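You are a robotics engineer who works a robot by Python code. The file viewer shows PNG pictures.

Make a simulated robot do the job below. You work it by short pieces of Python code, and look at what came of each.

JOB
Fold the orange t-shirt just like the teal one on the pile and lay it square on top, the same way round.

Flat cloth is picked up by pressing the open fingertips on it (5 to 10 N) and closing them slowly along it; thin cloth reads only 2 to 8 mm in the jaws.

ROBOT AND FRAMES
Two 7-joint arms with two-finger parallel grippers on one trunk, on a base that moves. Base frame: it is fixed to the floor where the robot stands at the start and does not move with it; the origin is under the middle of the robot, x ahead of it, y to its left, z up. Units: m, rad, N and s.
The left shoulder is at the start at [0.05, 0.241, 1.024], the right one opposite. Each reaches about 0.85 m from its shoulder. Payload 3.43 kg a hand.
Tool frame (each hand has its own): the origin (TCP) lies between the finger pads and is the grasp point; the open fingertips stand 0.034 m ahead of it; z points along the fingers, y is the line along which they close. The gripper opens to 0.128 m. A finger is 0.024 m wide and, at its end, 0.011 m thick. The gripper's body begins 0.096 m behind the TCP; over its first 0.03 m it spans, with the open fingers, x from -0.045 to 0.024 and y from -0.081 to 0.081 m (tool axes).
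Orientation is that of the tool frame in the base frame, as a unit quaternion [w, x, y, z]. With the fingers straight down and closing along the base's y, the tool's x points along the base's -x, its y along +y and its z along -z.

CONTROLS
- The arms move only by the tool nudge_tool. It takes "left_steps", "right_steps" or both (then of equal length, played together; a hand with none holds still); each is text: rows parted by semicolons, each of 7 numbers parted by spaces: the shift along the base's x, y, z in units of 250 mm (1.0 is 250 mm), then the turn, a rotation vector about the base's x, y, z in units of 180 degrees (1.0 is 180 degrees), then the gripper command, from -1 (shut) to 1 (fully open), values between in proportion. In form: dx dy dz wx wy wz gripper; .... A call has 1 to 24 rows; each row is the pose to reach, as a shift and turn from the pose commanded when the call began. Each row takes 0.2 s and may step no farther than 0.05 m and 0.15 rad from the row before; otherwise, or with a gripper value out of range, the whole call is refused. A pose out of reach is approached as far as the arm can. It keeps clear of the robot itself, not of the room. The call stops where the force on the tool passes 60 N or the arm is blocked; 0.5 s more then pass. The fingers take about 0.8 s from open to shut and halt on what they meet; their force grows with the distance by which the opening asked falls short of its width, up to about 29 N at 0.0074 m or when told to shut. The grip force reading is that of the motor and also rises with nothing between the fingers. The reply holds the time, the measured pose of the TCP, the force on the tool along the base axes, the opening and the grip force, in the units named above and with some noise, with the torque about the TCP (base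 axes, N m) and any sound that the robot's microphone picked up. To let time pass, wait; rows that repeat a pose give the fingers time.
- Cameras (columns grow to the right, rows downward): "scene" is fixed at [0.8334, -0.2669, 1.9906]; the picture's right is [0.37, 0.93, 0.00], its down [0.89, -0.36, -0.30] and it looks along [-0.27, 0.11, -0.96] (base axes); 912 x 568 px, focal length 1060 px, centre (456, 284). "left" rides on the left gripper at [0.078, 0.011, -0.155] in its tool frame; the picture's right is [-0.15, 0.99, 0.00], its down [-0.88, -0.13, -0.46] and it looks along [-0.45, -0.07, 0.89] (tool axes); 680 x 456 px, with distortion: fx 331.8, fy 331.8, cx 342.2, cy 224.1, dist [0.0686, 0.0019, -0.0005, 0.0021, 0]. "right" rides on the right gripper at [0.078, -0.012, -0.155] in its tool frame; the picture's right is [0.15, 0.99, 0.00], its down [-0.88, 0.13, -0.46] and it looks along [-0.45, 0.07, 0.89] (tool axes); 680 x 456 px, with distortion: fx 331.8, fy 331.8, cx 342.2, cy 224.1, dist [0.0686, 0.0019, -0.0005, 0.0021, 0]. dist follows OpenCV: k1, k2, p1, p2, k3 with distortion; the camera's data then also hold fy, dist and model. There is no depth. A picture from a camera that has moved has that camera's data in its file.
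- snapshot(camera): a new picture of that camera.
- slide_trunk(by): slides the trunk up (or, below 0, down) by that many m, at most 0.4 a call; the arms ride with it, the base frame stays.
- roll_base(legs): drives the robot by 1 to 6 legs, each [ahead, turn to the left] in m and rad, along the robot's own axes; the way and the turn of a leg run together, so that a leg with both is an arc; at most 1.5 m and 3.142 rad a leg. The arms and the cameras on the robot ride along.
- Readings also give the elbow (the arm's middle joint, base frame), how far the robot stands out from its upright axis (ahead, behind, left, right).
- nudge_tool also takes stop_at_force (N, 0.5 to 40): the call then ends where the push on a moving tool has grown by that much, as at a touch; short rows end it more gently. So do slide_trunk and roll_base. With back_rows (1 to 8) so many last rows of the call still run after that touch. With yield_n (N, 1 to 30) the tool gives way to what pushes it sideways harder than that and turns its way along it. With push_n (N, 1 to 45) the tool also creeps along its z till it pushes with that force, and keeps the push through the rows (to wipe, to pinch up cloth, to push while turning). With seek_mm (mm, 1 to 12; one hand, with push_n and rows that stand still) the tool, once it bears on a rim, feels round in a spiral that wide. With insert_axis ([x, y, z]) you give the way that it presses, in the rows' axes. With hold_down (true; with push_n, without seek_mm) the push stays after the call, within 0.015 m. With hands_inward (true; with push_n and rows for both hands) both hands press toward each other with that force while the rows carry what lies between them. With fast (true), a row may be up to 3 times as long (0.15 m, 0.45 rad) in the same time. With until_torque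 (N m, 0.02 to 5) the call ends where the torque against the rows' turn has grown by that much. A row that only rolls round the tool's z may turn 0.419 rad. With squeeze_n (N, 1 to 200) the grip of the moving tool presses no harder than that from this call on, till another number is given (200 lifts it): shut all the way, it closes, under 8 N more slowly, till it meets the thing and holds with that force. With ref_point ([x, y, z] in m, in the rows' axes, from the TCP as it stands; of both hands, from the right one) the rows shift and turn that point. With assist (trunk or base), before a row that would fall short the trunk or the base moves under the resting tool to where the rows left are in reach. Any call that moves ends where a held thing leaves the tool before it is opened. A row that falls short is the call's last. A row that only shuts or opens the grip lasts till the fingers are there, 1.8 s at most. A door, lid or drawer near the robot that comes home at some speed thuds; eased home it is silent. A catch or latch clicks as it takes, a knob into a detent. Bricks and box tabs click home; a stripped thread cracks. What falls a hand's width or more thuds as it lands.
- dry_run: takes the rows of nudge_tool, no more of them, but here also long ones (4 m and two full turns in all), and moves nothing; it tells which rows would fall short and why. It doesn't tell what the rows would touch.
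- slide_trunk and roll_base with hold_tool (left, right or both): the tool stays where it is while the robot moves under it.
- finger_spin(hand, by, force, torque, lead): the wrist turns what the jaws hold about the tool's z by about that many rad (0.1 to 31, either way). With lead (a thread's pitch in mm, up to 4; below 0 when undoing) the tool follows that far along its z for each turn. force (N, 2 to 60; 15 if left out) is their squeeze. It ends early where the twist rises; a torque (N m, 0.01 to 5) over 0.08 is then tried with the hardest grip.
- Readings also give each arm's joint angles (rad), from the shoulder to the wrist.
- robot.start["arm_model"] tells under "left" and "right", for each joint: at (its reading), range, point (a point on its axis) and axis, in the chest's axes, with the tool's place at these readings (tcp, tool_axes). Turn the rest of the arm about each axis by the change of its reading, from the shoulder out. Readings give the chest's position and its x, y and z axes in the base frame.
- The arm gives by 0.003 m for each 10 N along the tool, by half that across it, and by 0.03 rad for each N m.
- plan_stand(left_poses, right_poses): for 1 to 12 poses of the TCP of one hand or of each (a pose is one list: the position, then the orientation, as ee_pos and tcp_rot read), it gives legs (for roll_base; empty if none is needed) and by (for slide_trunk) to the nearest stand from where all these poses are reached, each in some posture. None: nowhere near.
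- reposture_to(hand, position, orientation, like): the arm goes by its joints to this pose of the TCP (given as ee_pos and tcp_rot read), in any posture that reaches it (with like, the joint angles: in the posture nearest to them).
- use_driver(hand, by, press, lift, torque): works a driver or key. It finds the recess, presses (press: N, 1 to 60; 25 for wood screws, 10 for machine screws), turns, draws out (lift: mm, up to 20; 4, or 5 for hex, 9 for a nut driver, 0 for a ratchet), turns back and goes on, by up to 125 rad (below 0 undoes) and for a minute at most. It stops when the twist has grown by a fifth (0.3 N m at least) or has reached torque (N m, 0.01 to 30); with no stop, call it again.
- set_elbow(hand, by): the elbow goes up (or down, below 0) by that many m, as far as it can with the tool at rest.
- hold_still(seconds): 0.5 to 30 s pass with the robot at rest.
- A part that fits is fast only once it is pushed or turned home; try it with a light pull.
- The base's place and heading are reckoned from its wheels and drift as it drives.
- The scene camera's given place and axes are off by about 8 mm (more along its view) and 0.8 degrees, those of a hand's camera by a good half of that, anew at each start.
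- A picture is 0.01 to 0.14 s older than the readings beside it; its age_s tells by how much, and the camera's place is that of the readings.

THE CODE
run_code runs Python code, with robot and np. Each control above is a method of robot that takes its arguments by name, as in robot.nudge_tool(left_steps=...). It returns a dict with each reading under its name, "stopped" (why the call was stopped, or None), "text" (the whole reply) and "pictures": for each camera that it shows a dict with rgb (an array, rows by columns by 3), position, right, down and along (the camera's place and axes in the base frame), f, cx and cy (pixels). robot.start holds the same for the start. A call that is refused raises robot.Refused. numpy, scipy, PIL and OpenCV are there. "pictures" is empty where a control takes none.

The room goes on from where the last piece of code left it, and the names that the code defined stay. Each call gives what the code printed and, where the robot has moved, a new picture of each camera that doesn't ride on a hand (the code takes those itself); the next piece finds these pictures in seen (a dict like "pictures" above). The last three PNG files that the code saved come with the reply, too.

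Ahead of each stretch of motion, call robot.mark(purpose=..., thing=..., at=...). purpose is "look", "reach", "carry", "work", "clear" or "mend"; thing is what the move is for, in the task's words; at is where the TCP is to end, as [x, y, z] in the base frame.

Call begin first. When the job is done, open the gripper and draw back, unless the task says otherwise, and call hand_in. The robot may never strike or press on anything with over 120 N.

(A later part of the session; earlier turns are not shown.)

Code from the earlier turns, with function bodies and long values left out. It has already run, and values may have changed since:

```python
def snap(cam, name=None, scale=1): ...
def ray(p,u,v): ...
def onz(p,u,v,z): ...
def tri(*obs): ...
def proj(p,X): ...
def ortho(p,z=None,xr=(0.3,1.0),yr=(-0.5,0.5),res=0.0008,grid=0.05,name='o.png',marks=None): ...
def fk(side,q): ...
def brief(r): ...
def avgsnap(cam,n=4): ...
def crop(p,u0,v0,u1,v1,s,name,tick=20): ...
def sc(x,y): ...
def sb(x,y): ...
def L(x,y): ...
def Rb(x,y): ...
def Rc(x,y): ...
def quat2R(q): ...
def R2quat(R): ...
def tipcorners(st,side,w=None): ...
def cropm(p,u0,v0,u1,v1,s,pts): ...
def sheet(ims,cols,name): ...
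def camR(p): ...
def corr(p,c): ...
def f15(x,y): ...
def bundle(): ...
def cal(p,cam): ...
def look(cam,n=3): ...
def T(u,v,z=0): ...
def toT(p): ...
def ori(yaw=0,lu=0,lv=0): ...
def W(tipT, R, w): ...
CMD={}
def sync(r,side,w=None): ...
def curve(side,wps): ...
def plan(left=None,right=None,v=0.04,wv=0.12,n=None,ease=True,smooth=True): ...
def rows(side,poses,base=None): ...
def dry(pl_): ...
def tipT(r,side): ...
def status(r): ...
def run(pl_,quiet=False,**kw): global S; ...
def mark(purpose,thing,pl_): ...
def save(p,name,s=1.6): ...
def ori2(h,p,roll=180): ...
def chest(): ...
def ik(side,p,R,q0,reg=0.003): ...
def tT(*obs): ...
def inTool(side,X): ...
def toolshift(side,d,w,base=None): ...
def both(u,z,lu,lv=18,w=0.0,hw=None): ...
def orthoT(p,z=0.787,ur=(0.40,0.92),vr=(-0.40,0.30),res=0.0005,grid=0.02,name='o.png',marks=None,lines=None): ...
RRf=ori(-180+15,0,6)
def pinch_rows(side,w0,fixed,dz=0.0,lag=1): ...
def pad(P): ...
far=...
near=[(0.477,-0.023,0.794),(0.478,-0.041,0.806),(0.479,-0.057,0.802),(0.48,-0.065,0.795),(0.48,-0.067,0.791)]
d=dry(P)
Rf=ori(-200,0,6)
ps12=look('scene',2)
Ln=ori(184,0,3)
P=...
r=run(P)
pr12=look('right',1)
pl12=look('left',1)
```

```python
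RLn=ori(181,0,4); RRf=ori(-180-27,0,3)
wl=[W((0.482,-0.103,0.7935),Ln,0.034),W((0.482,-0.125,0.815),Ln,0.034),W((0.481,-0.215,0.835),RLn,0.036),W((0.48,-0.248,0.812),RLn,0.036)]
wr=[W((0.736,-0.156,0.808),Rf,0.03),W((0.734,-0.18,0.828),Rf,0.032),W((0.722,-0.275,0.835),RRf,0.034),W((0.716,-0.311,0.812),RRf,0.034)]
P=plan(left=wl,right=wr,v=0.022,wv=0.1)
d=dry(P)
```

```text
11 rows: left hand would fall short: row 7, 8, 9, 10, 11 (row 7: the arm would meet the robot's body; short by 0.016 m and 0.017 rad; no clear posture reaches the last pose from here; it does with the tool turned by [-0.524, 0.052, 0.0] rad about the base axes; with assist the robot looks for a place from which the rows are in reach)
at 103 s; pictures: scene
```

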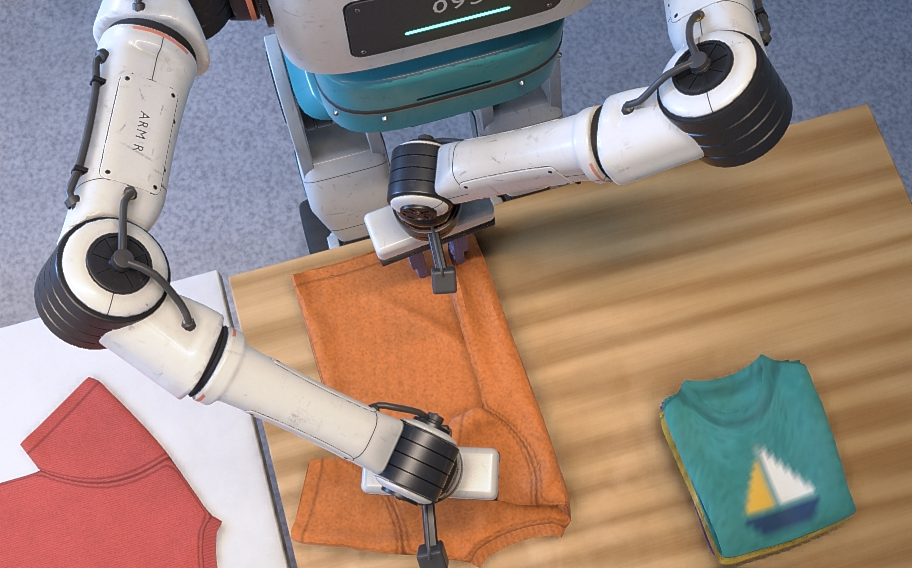

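```python
wl=[W((0.482,-0.103,0.7935),Ln,0.034),W((0.482,-0.122,0.812),Ln,0.034),W((0.482,-0.14,0.835),ori(184,0,-4),0.036),W((0.482,-0.15,0.845),ori(184,0,-8),0.036)]
P=plan(left=wl,right=wr,v=0.022,wv=0.1)
d=dry(P)
assert 'every row' in d['text']
P={'right':P['right'],'left':P['left']}
mark('reach','right sleeve of the orange t-shirt',P)
r=run(P)
pr12=look('right',1);pl12=look('left',1);orthoT(pr12,z=0.784,ur=(0.58,0.88),vr=(-0.44,-0.14),res=0.0003,name='a.png');orthoT(pl12,ur=(0.40,0.64),vr=(-0.32,0.0),res=0.0004,name='b.png');ps12=look('scene',2);orthoT(ps12)
```

```text
11 rows: every row is in reach
t 105.6 stopped None chest z 1.145
  left tip [ 0.4819 -0.151   0.8437] err [-0.     -0.0008 -0.0014] F [0.8, -0.3, -0.8] w 0.0344 g 0.1 q [1.976, -0.152, -1.955, 1.906, -1.349, 0.904, 2.014] elb [0.564, 0.081, 1.258]
  right tip [ 0.7157 -0.3099  0.8119] err [-0.0003  0.0011 -0.0002] F [3.2, -0.3, -1.2] w 0.0329 g 0.1 q [1.822, 0.806, -2.143, 1.59, -1.347, 1.148, 1.143] elb [0.432, -0.537, 1.191]
  >> left joints allow a turn about the tool's z of: [5.061, -1.047]
  >> right joints allow a turn about the tool's z of: [1.92, -4.014]
at 106 s; pictures: scene, a.png, b.png, o.png
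```

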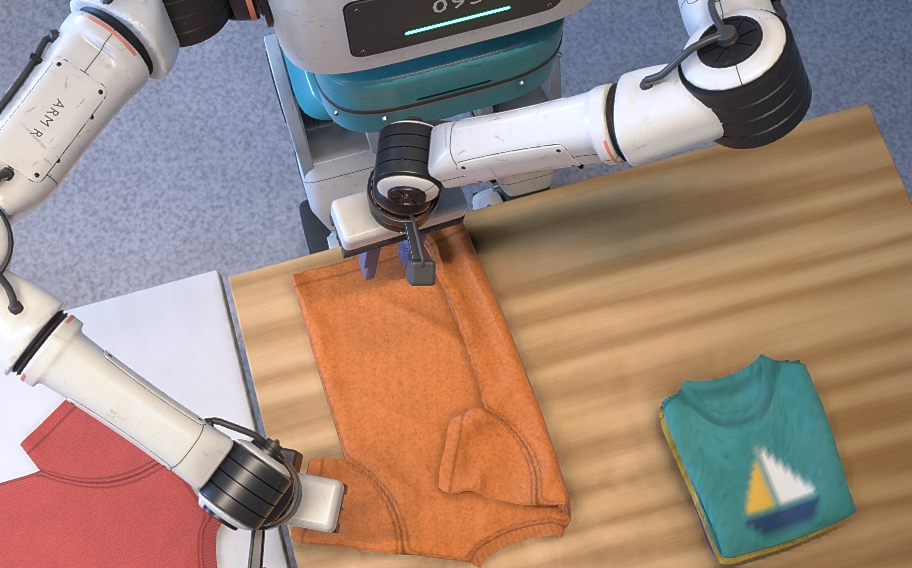

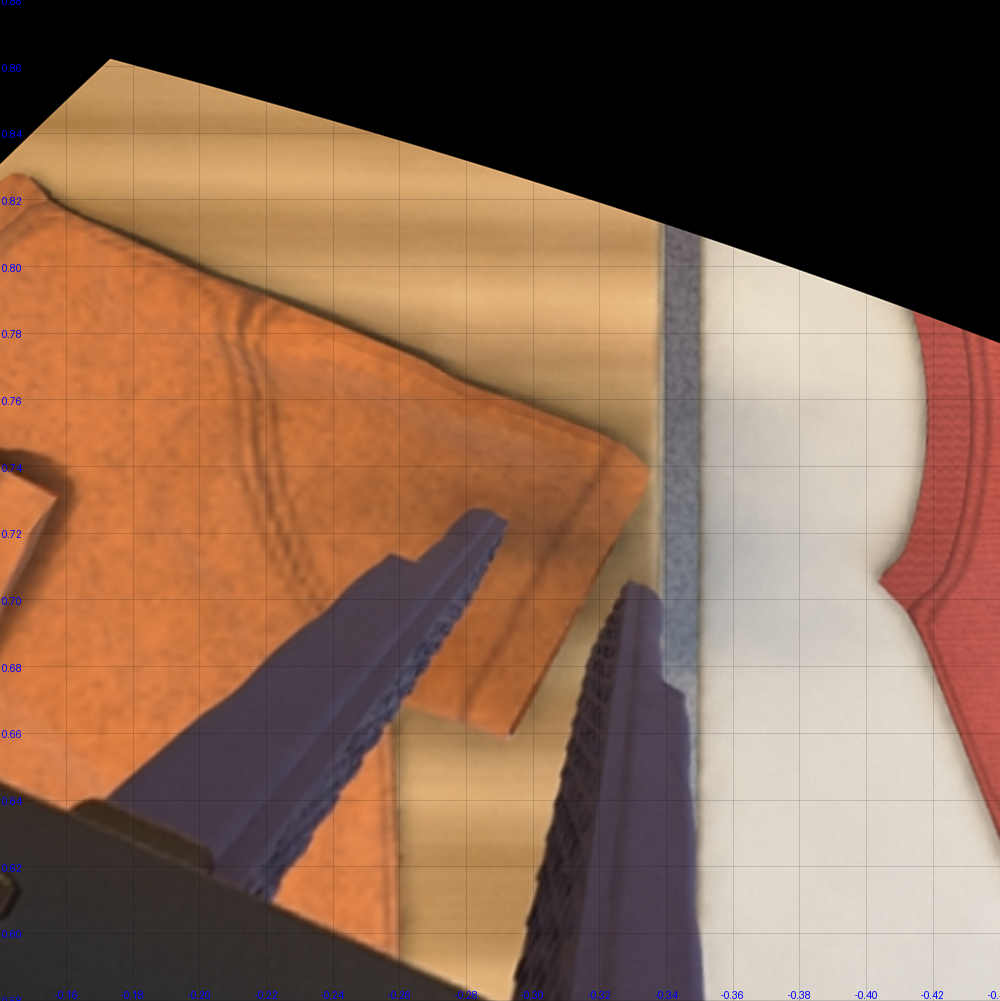

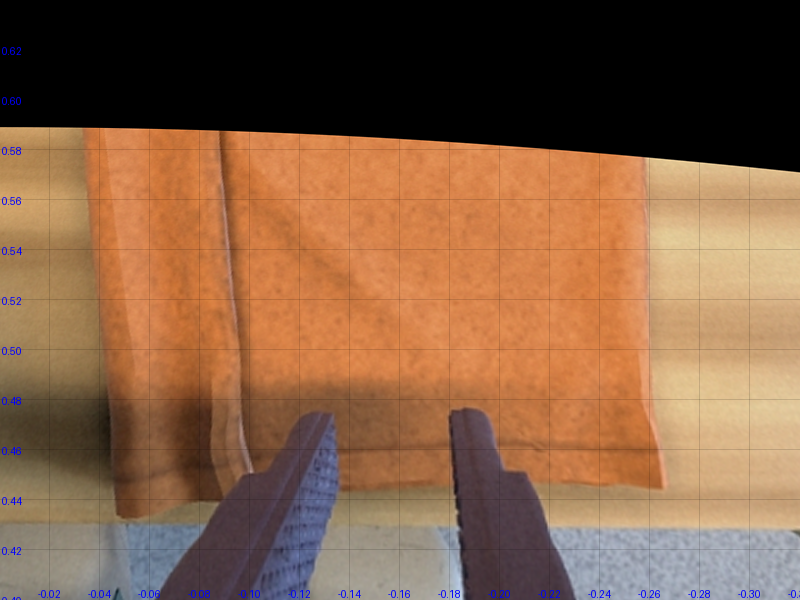

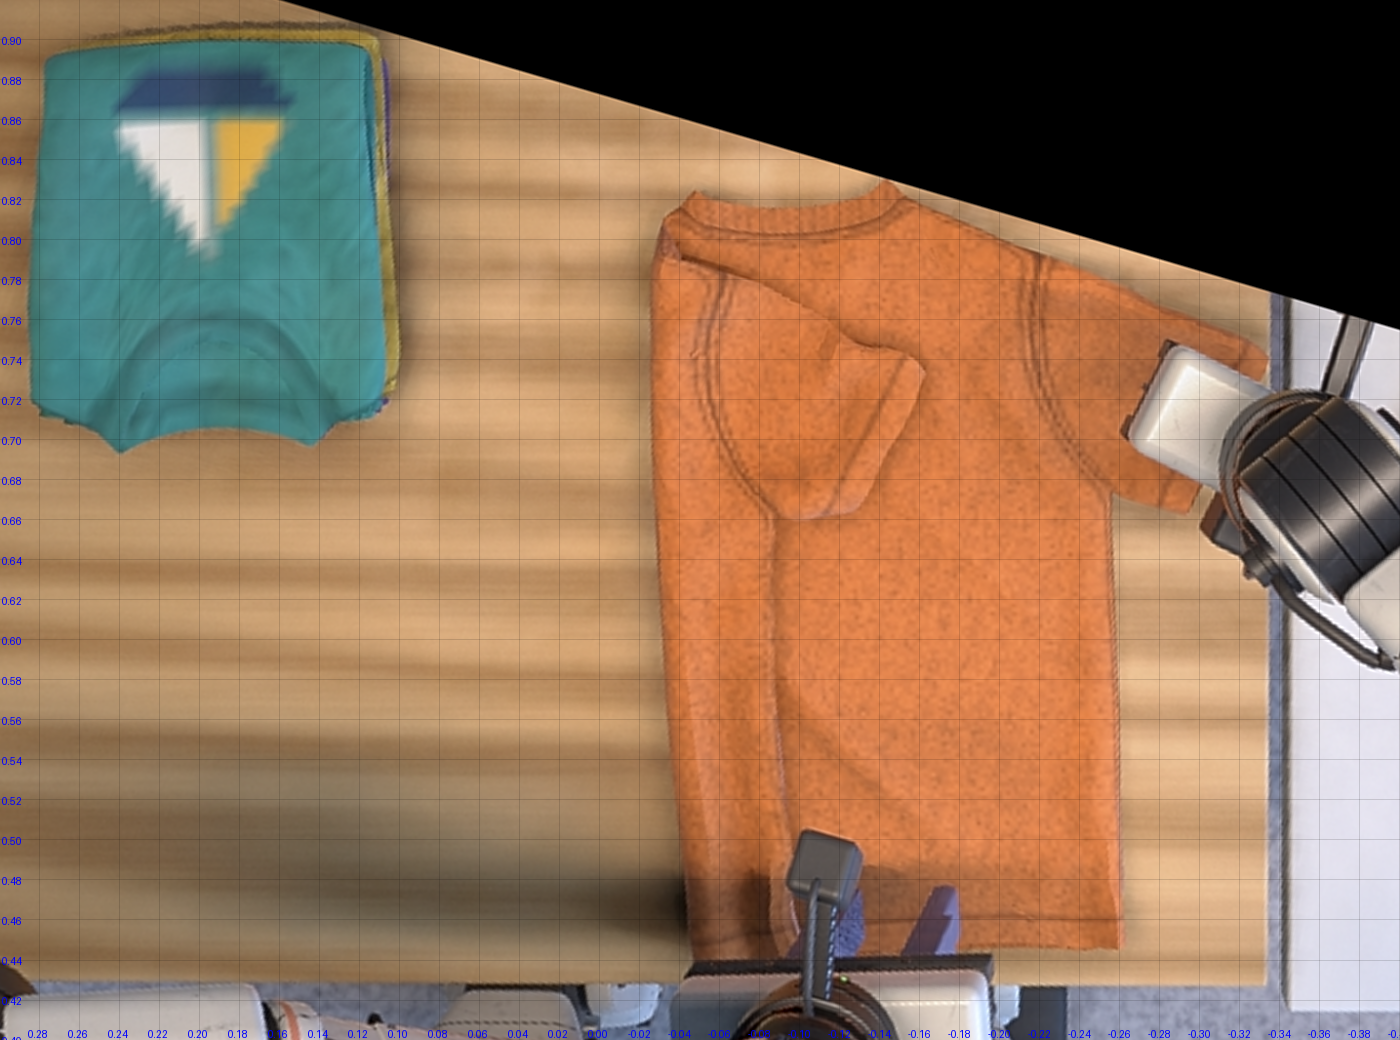

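```python
P=plan(right=[W((0.7125,-0.3095,0.79),RRf,0.031),W((0.712,-0.309,0.7808),RRf,0.031)],v=0.012)
mark('reach','right sleeve of the orange t-shirt',P)
r=run(P)
f=r['right_wrist_force'][2]
assert 1.5<f<11, f
P={'right':pinch_rows('right',0.031,T(0,1),dz=-0.0003)}
r=run(P)
pr12=look('right',1);crop(pr12,220,70,480,300,4.5,'a.png')
```

```text
t 106.9 stopped None chest z 1.145
  left tip [ 0.482  -0.15    0.8438] err [ 0.0002  0.0001 -0.0012] F [1.0, 0.1, -0.6] w 0.0344 g 0.0 q [1.976, -0.15, -1.955, 1.908, -1.349, 0.904, 2.012] elb [0.564, 0.082, 1.258]
  right tip [ 0.7124 -0.3083  0.7817] err [0.0004 0.0006 0.0009] F [2.0, -0.2, 1.3] w 0.0329 g 0.1 q [1.763, 0.792, -2.155, 1.581, -1.382, 1.089, 1.157] elb [0.438, -0.534, 1.178]
  >> right joints allow a turn about the tool's z of: [1.92, -4.189]
Traceback (most recent call last):
  File "code67", line 6, in <module>
    assert 1.5<f<11, f
           ^^^^^^^^
AssertionError: 1.3
at 107 s; pictures: scene
```

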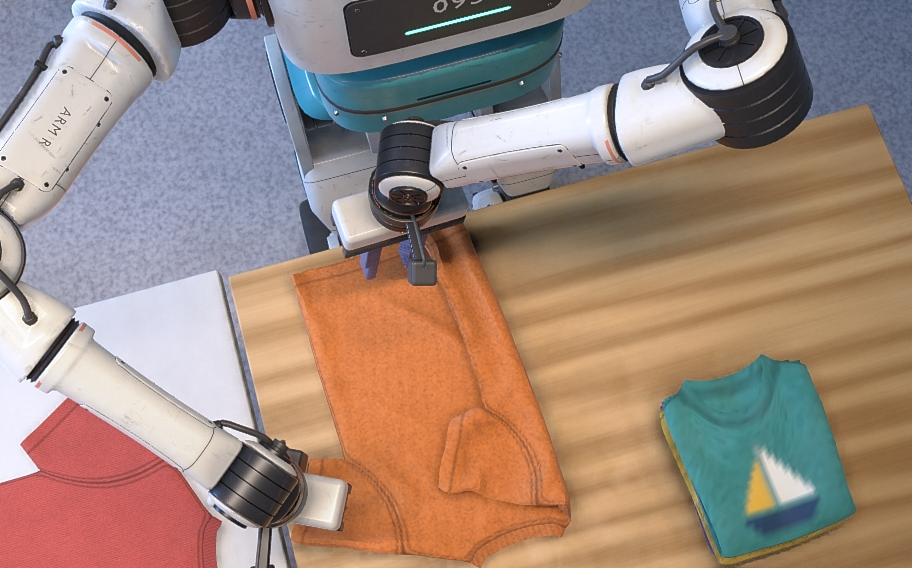

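```python
P={'right':pinch_rows('right',0.033,T(0,1),dz=-0.0014)}
mark('reach','right sleeve of the orange t-shirt',P)
r=run(P)
pr12=look('right',1);crop(pr12,220,70,480,300,4.5,'a.png')
```

```text
t 108.2 stopped None chest z 1.1449
  left tip [ 0.4818 -0.1501  0.8437] err [-0.0001  0.     -0.0013] F [0.8, 0.0, -0.6] w 0.0344 g 0.0 q [1.976, -0.15, -1.955, 1.908, -1.349, 0.904, 2.012] elb [0.564, 0.082, 1.258]
  right tip [ 0.7188 -0.2956  0.7822] err [0.     0.0004 0.0022] F [0.5, -2.3, 3.5] w 0.0038 g 18.2 q [1.752, 0.756, -2.143, 1.559, -1.377, 1.091, 1.175] elb [0.447, -0.526, 1.177]
  >> right joints allow a turn about the tool's z of: [1.92, -4.189]
at 108 s; pictures: scene, a.png
```

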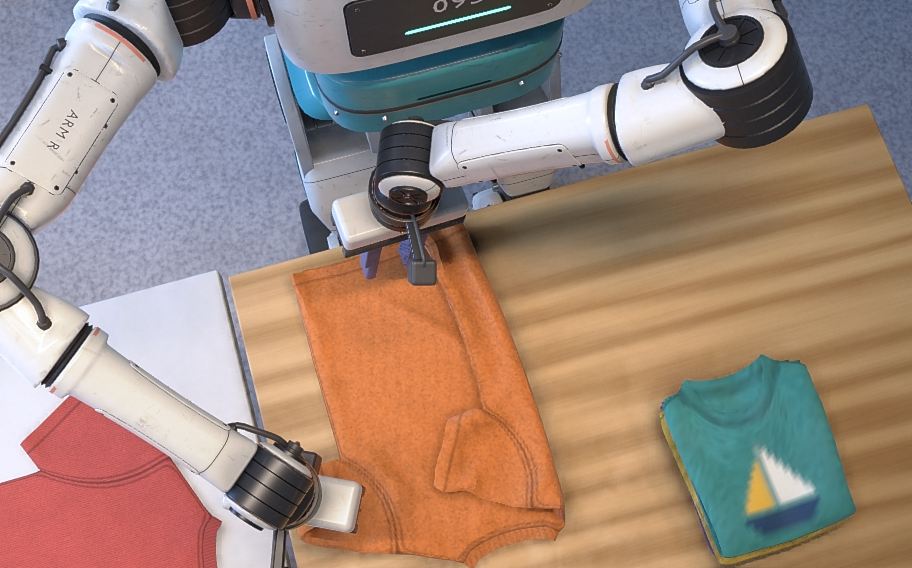

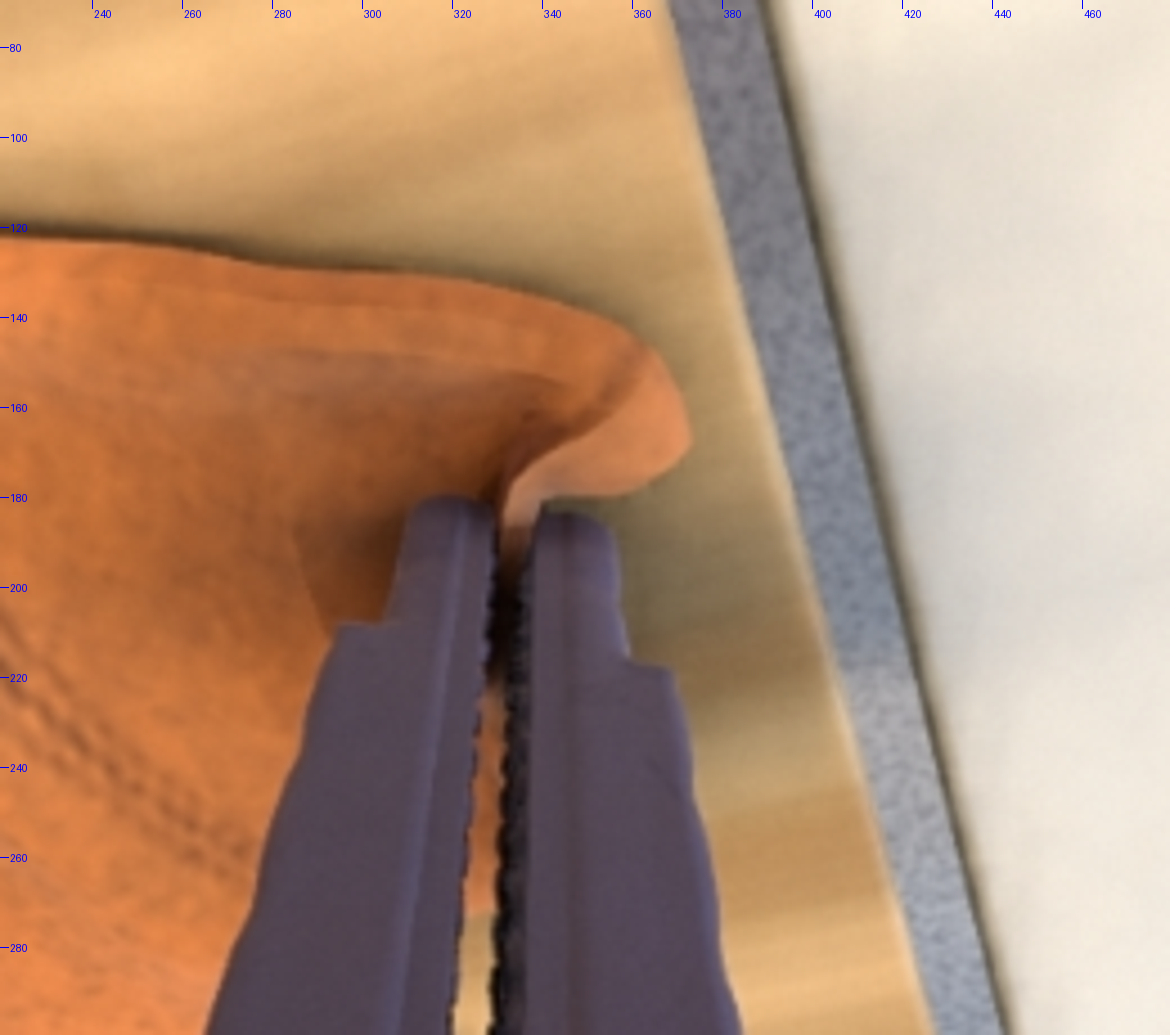

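```python
ps12=look('scene',3);orthoT(ps12,ur=(0.42,0.86),vr=(-0.36,0.02),res=0.0004)
```

```text
at 108 s; pictures: o.png
```

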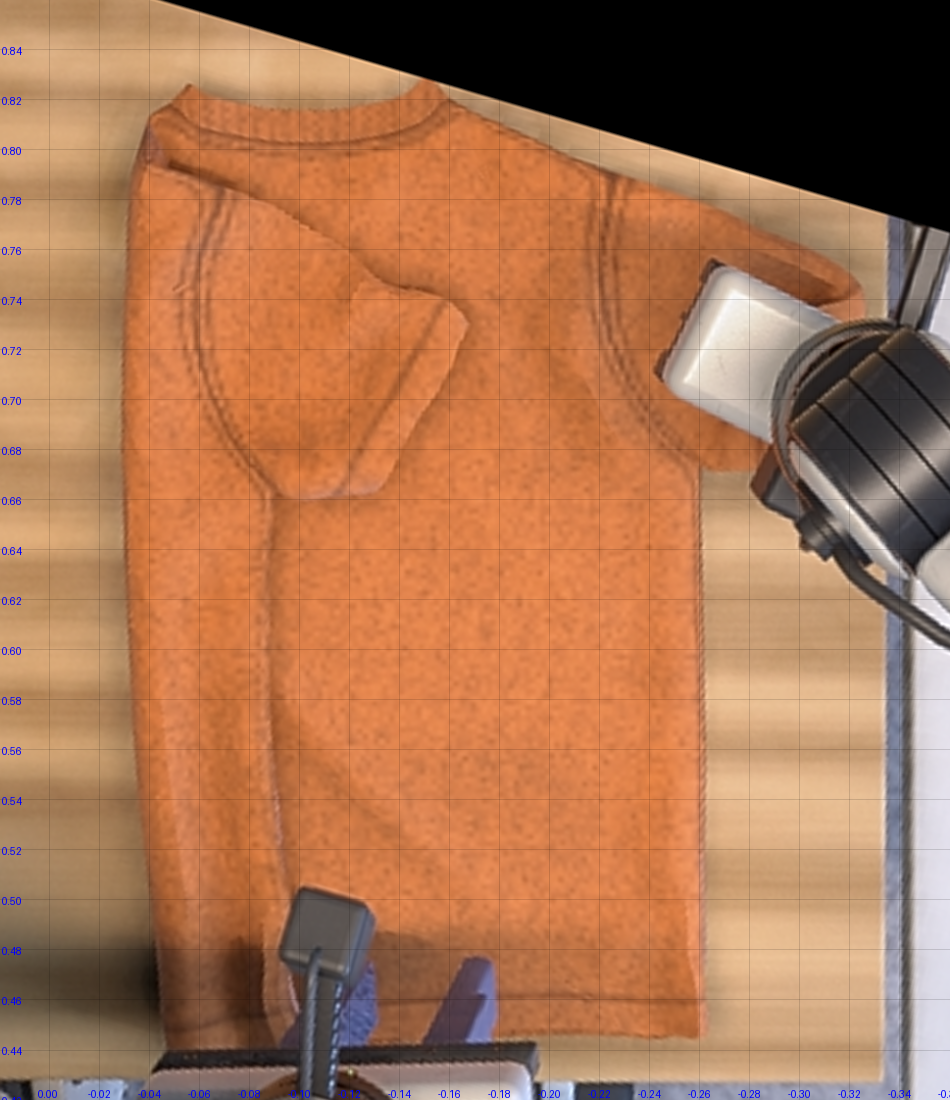

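```python
P=plan(right=[W((0.718,-0.277,0.822),ori(-180-21,0,3),0.0),W((0.717,-0.23,0.858),ori(-180-10,0,3),0.0),W((0.716,-0.185,0.863),ori(-180,0,3),0.0)],
       left=[W((0.484,-0.17,0.845),ori(184,-1,-10),0.036),W((0.486,-0.2,0.842),ori(184,-3,-13),0.036),W((0.488,-0.235,0.838),ori(184,-5,-16),0.036)],v=0.018,wv=0.08)
d=dry(P)
assert 'every row' in d['text']
mark('work','right side and sleeve of the orange t-shirt',P)
r=run(P)
pl12=look('left',1);save(pl12,'left.png',2);ps12=look('scene',2);orthoT(ps12,ur=(0.42,0.86),vr=(-0.36,0.02),res=0.0004)
```

```text
11 rows: every row is in reach
t 110.9 stopped None chest z 1.144
  left tip [ 0.4878 -0.2352  0.8366] err [-0.0001  0.0001 -0.0015] F [1.0, 0.2, -1.1] w 0.0344 g 0.1 q [1.824, -0.243, -1.916, 1.653, -1.314, 0.857, 1.868] elb [0.567, 0.053, 1.212]
  right tip [ 0.7158 -0.1843  0.8627] err [-0.0001  0.0008 -0.0003] F [1.5, -0.8, -1.7] w 0.0038 g 17.9 q [1.855, 0.545, -2.012, 1.587, -1.288, 1.244, 0.93] elb [0.483, -0.475, 1.213]
  >> left joints allow a turn about the tool's z of: [4.887, -1.047]
  >> right joints allow a turn about the tool's z of: [2.269, -3.84]
at 111 s; pictures: scene, left.png, o.png
```

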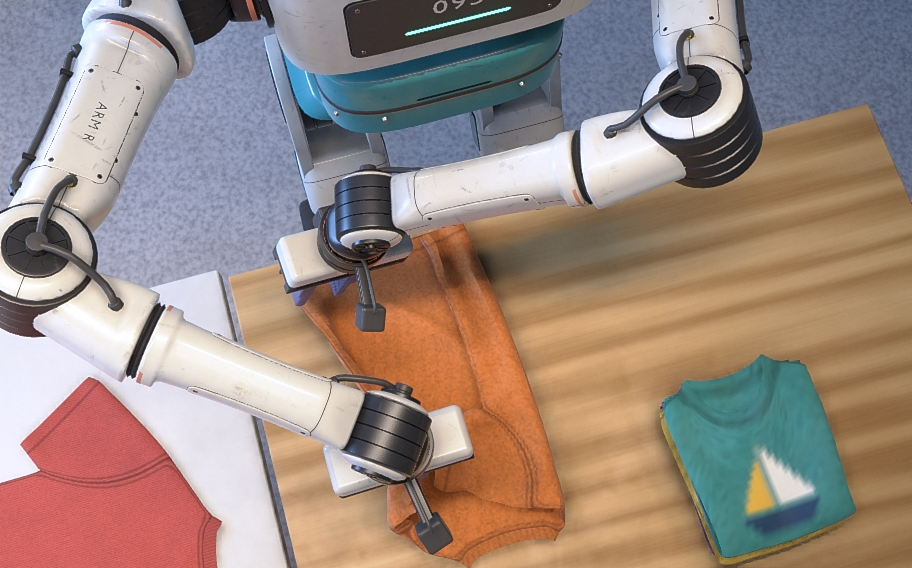

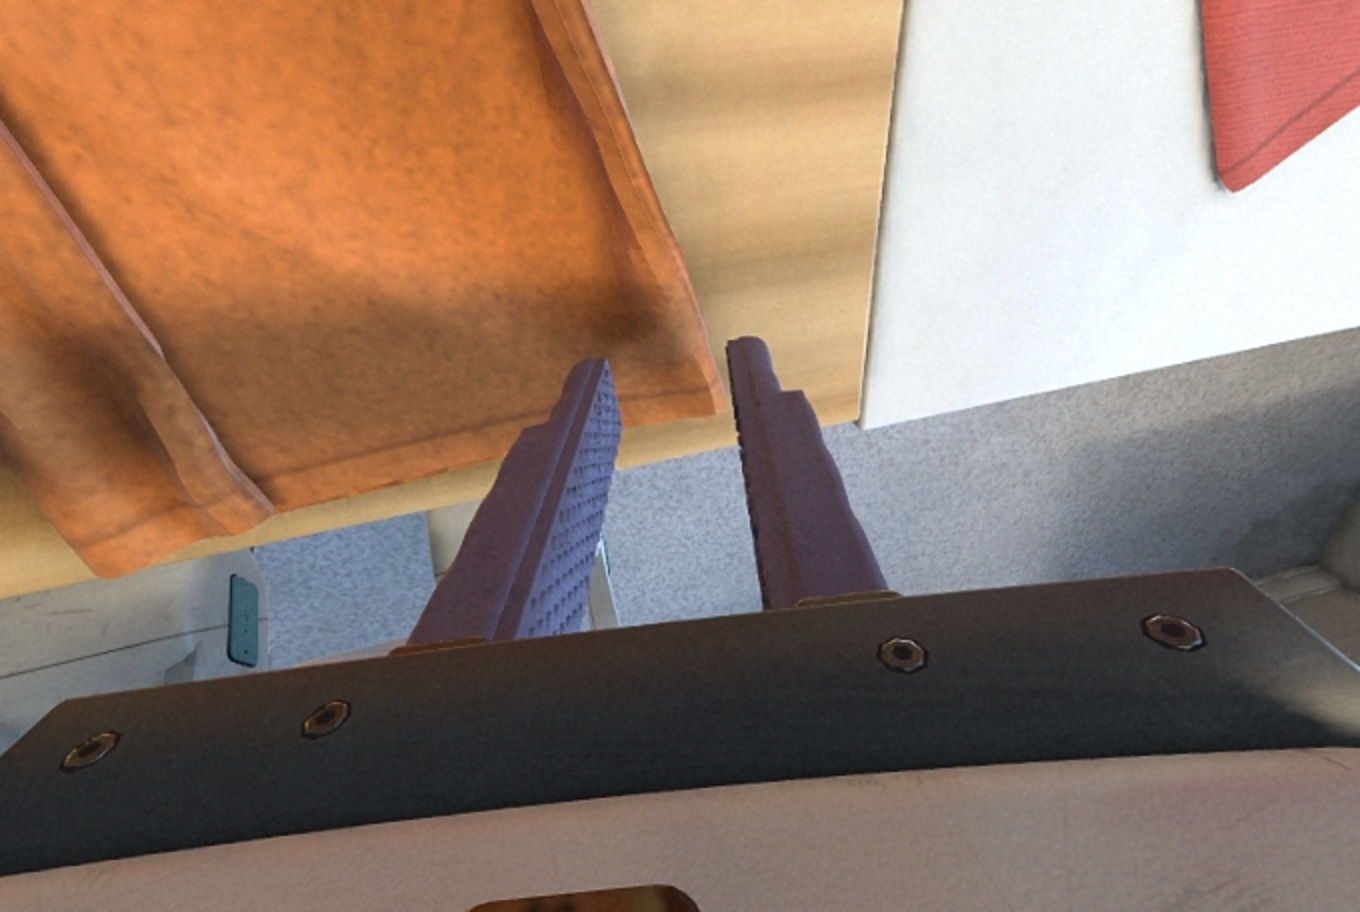

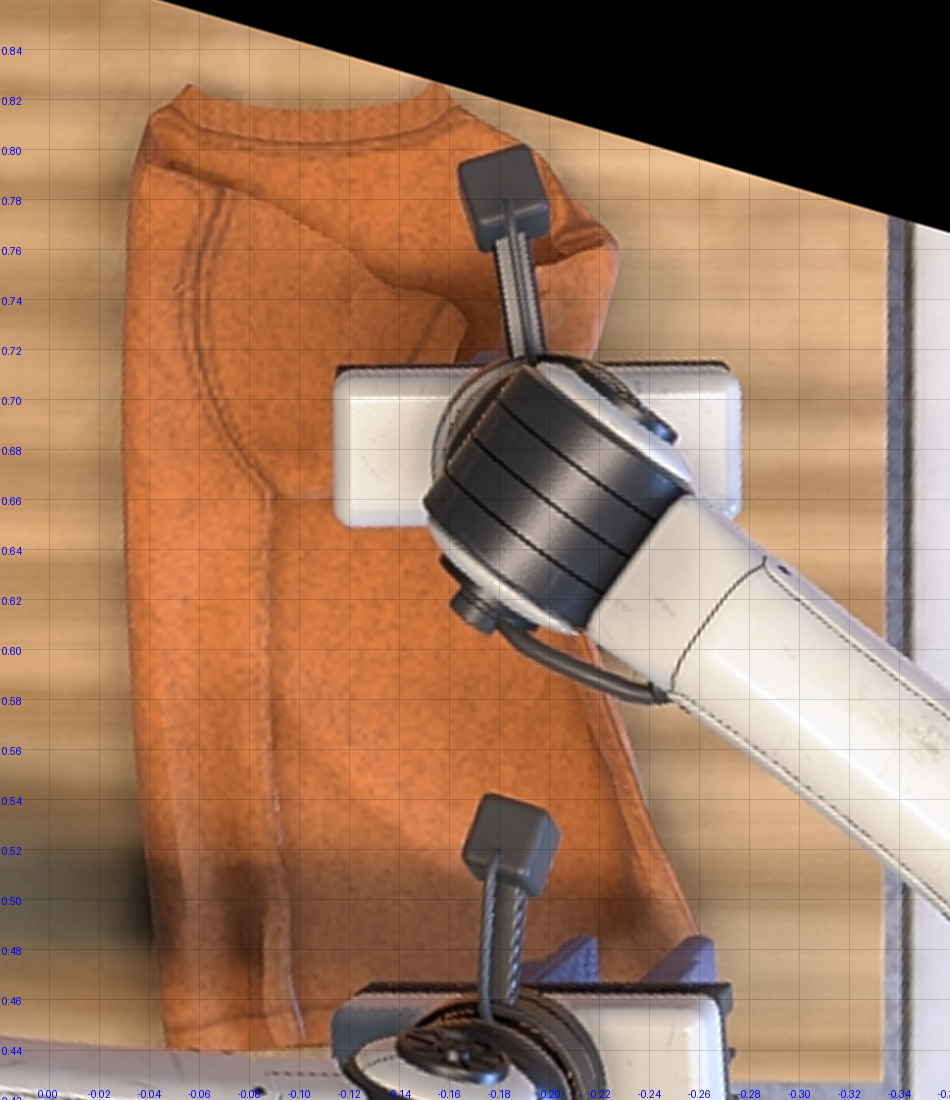

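```python
edgeL=[(298,0),(310,50),(325,90),(341,128),(352,165),(361,205)]
eS=np.array([(0.60,-0.221),(0.56,-0.232),(0.54,-0.239),(0.52,-0.247),(0.50,-0.255),(0.485,-0.26),(0.44,-0.266)])
cs=toT(ps12['position'])
for uv in edgeL:
    best=None
    for z in np.arange(0.782,0.85,0.001):
        X=toT(onz(pl12,*uv,z)); Y=cs+(X-cs)*(0.787-cs[2])/(X[2]-cs[2])
        e=abs(Y[1]-np.interp(Y[0],eS[::-1,0],eS[::-1,1]))
        if best is None or e<best[0]: best=(e,X)
    print(uv,best)
for lv in(-8,-11,-14):
    print(lv,robot.dry_run(left_steps=rows('left',[W((0.495,-0.248,0.788),ori(184,-8,lv),0.036)]))['text'])
```

```text
(298, 0) (np.float64(0.00010215198751428733), array([ 0.5843, -0.2266,  0.837 ]))
(310, 50) (np.float64(3.546606895449278e-05), array([ 0.5643, -0.2322,  0.824 ]))
(325, 90) (np.float64(0.0001092430489698093), array([ 0.544 , -0.2394,  0.819 ]))
(341, 128) (np.float64(5.4580377466445507e-05), array([ 0.5207, -0.2483,  0.815 ]))
(352, 165) (np.float64(7.315119444306628e-05), array([ 0.4882, -0.2594,  0.798 ]))
(361, 205) (np.float64(3.36470798584787e-05), array([ 0.4571, -0.2634,  0.803 ]))
-8 left hand would fall short: row 1 (row 1: the arm would meet the robot's body; short by 0.007 m and 0.017 rad; no clear posture reaches the last pose from here; it does with the tool turned by [-0.192, -0.175, 0.052] rad about the base axes; with assist the robot looks for a place from which the rows are in reach)
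-11 every row is in reach
-14 every row is in reach
at 111 s; pictures: scene
```

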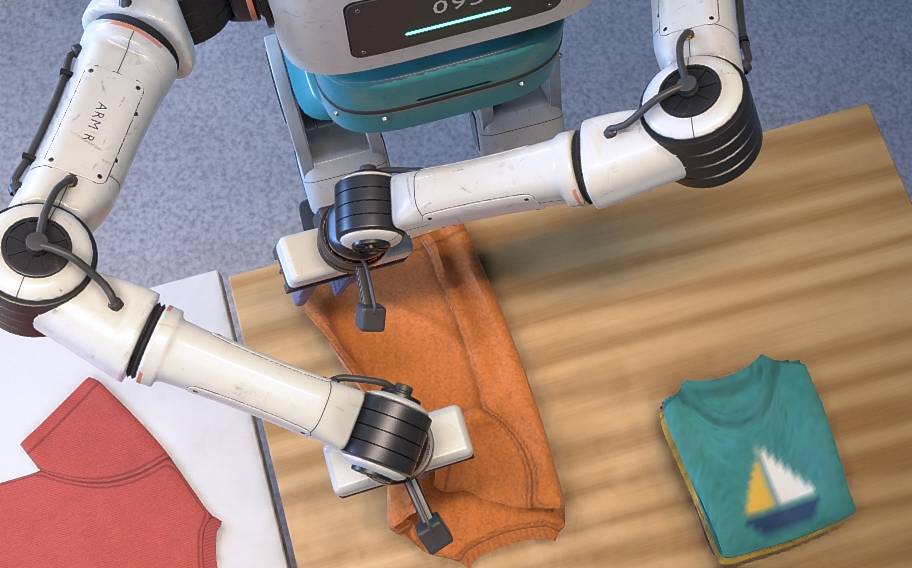

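```python
RLn=ori(187,-7,-13)
P=plan(left=[W((0.489,-0.252,0.812),RLn,0.034),W((0.489,-0.254,0.793),RLn,0.034)],v=0.015)
d=dry(P); assert 'every row' in d['text']
mark('reach','right side of the orange t-shirt',P)
r=run(P)
pl12=look('left',1);crop(pl12,230,70,450,280,4.5,'a.png')
```

```text
5 rows: every row is in reach
t 113.1 stopped None chest z 1.1444
  left tip [ 0.4888 -0.2539  0.7915] err [-0.0001  0.0002 -0.0016] F [0.0, 0.1, -0.6] w 0.0344 g 0.0 q [1.365, -0.269, -1.691, 1.456, -1.677, 1.236, 1.857] elb [0.564, 0.045, 1.082]
  right tip [ 0.7158 -0.1842  0.8628] err [-0.0001  0.0008 -0.0002] F [1.5, 0.2, -1.5] w 0.0038 g 17.3 q [1.854, 0.545, -2.012, 1.587, -1.29, 1.244, 0.932] elb [0.483, -0.475, 1.213]
  >> left joints allow a turn about the tool's z of: [4.712, -1.047]
at 113 s; pictures: scene, a.png
```

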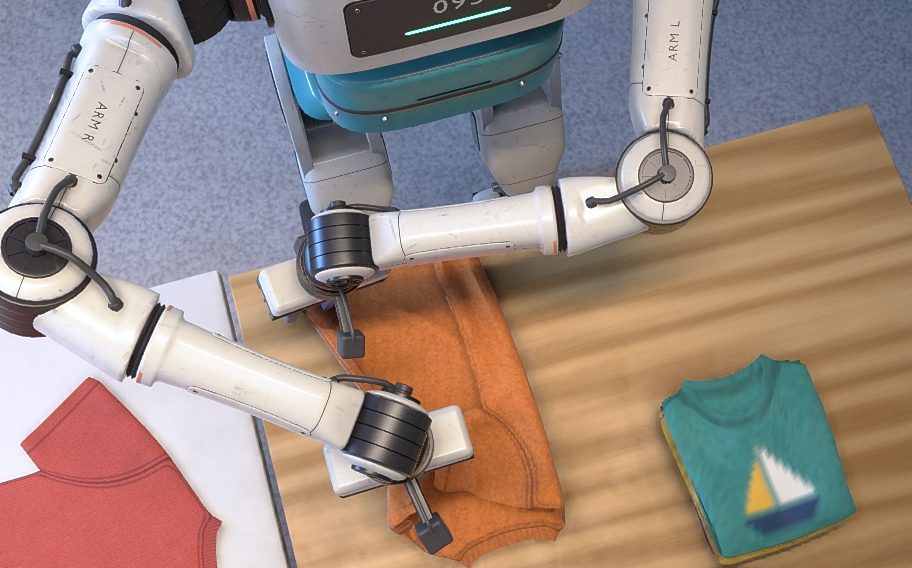

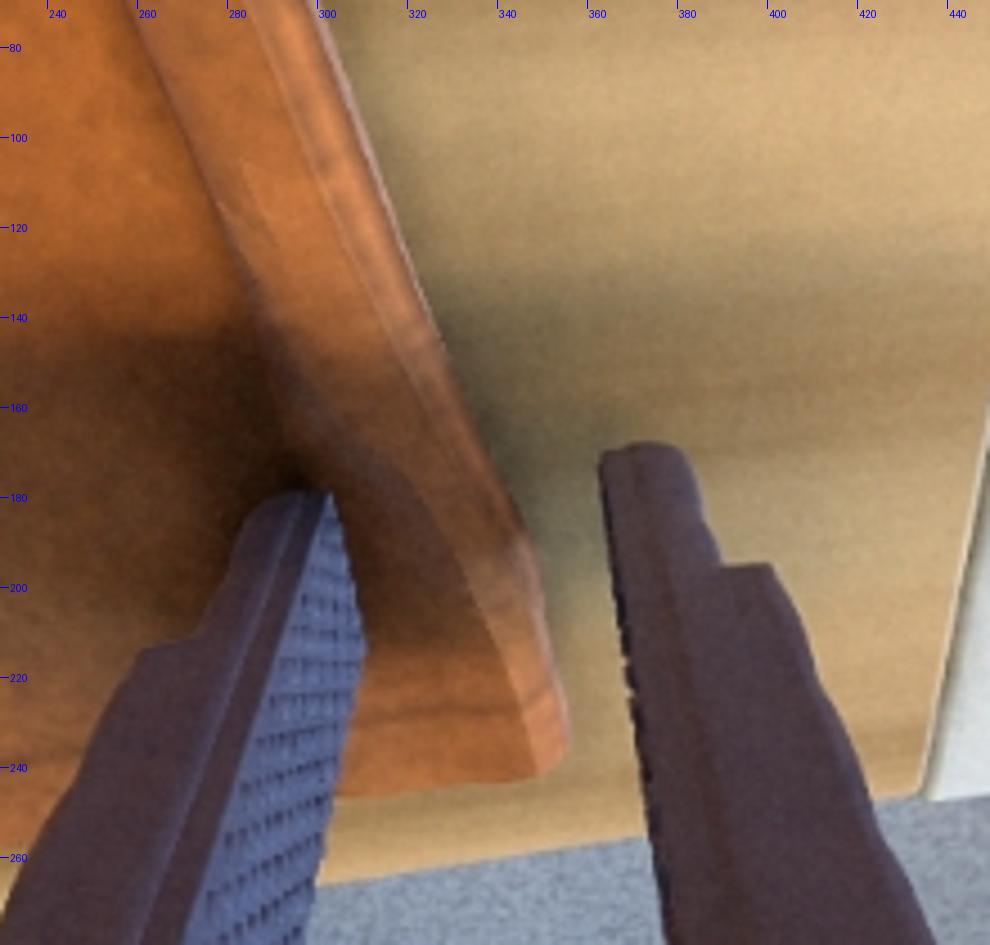

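```python
P={'left':pinch_rows('left',0.034,T(0,1),dz=-0.0015,lag=0)}
mark('reach','right side of the orange t-shirt',P)
r=run(P)
pl12=look('left',1);crop(pl12,230,70,450,280,4.5,'a.png');ps12=look('scene',2);orthoT(ps12,ur=(0.42,0.86),vr=(-0.36,0.02),res=0.0004)
```

```text
t 114.5 stopped None chest z 1.1445
  left tip [ 0.4868 -0.2396  0.7875] err [-0.0001  0.0002 -0.001 ] F [0.8, 0.6, -0.4] w 0.0022 g 28.7 q [1.363, -0.222, -1.703, 1.522, -1.693, 1.225, 1.88] elb [0.57, 0.058, 1.08]
  right tip [ 0.7158 -0.1844  0.8628] err [-0.0001  0.0007 -0.0002] F [1.5, 0.2, -1.5] w 0.0038 g 18.0 q [1.854, 0.545, -2.012, 1.587, -1.29, 1.244, 0.932] elb [0.483, -0.475, 1.213]
  >> left joints allow a turn about the tool's z of: [4.887, -1.222]
at 115 s; pictures: scene, a.png, o.png
```

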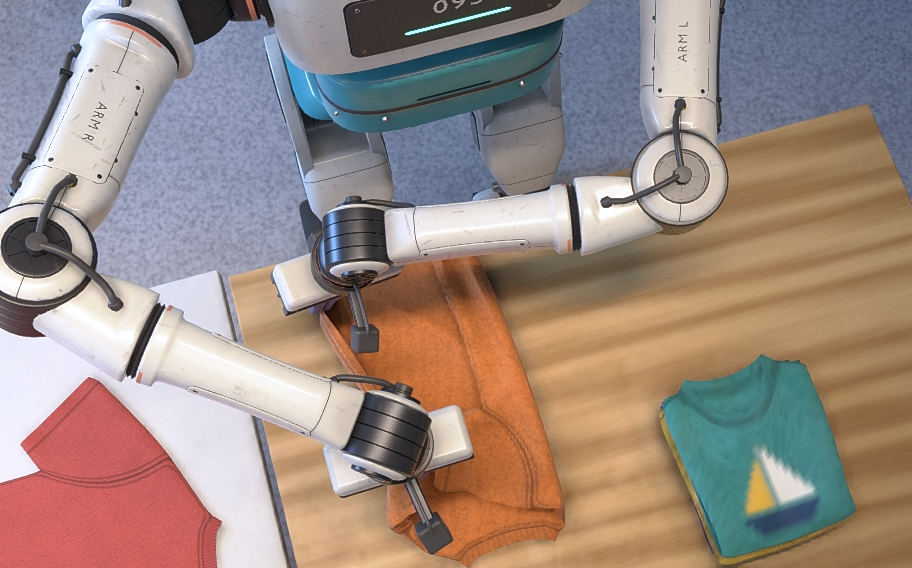

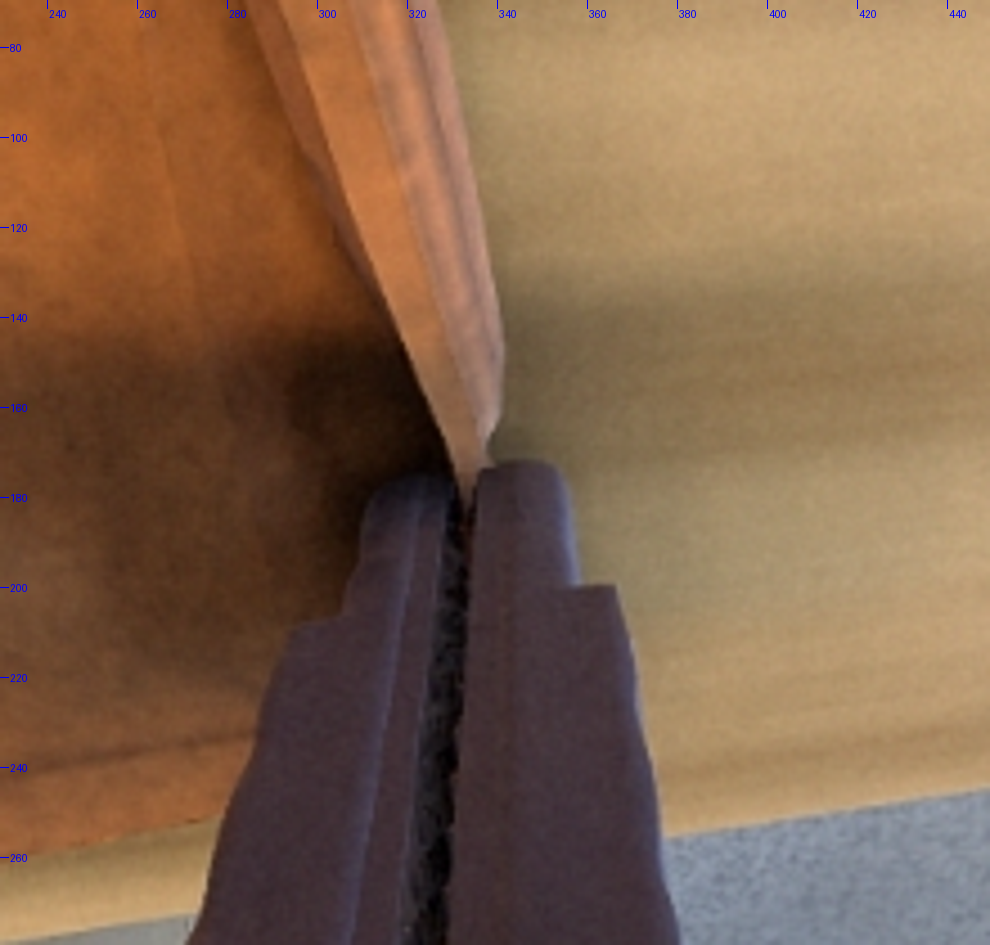

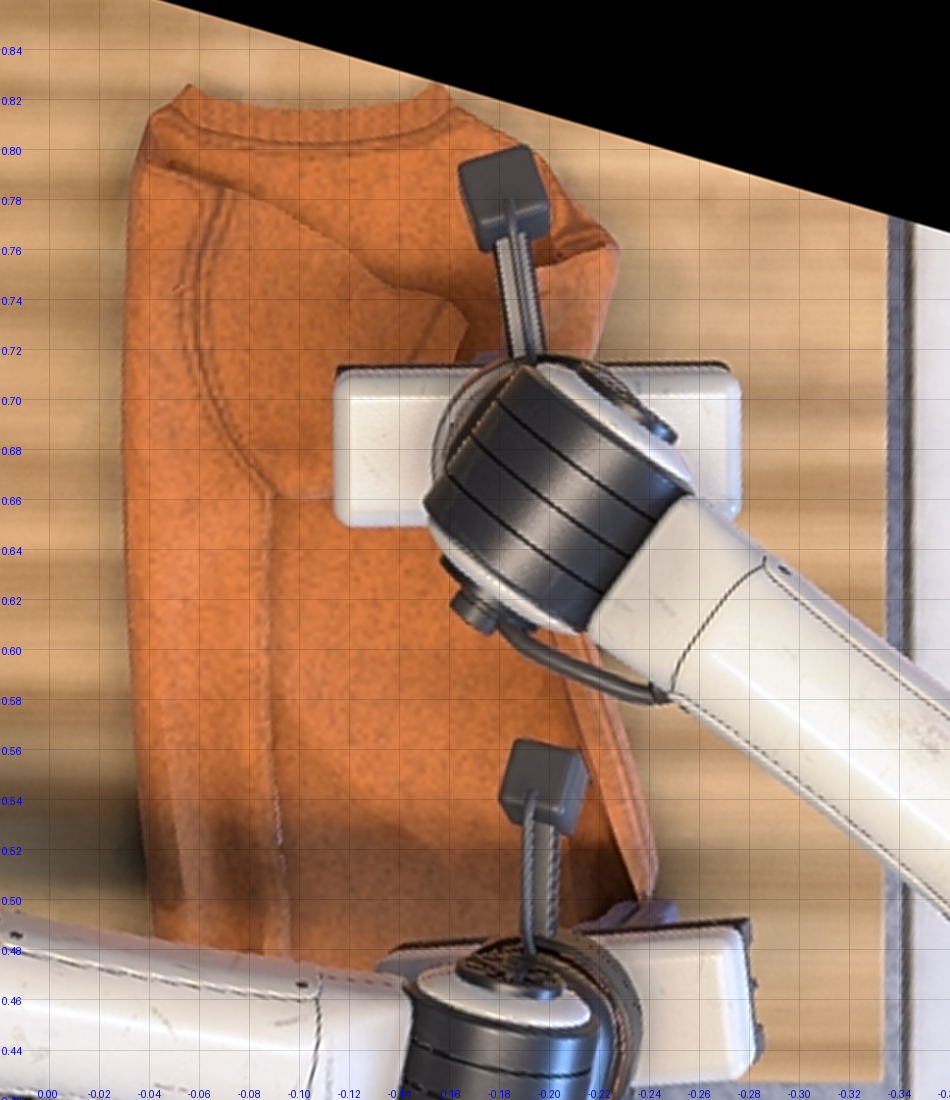

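```python
near=[(0.486,-0.229,0.804),(0.486,-0.206,0.814),(0.485,-0.184,0.808),(0.485,-0.170,0.794)]
far=[((0.716,-0.177,0.861),3),((0.716,-0.16,0.851),10),((0.716,-0.138,0.83),18),((0.716,-0.124,0.806),23)]
P=plan(left=[W(p,ori(185-i,-6+i,-12+2.5*i),0.0) for i,p in enumerate(near)],right=[W(p,ori(-180+y,2,3),0.0) for p,y in far],v=0.012,wv=0.06)
d=dry(P); assert 'every row' in d['text']
mark('work','right side and sleeve of the orange t-shirt',P)
r=run(P)
pr12=look('right',1);pl12=look('left',1);orthoT(pr12,z=0.795,ur=(0.58,0.88),vr=(-0.3,0.06),res=0.0004,name='a.png');orthoT(pl12,z=0.79,ur=(0.40,0.64),vr=(-0.3,0.02),res=0.0004,name='b.png');ps12=look('scene',2);orthoT(ps12,z=0.79,ur=(0.42,0.86),vr=(-0.36,0.02),res=0.0004)
```

```text
11 rows: every row is in reach
t 117.2 stopped None chest z 1.1445
  left tip [ 0.4851 -0.1699  0.7927] err [ 0.0001  0.0002 -0.0013] F [-0.7, 0.1, -0.6] w 0.0022 g 28.7 q [1.449, -0.147, -1.742, 1.705, -1.688, 1.342, 1.915] elb [0.583, 0.079, 1.1041]
  right tip [ 0.7152 -0.1233  0.8059] err [-0.0009  0.0007 -0.0001] F [1.7, 0.0, -1.0] w 0.0038 g 18.1 q [1.724, 0.393, -2.009, 1.55, -1.419, 1.133, 0.688] elb [0.513, -0.435, 1.181]
  >> left joints allow a turn about the tool's z of: [4.887, -1.047]
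  >> right joints allow a turn about the tool's z of: [2.443, -3.665]
at 117 s; pictures: scene, a.png, b.png, o.png
```

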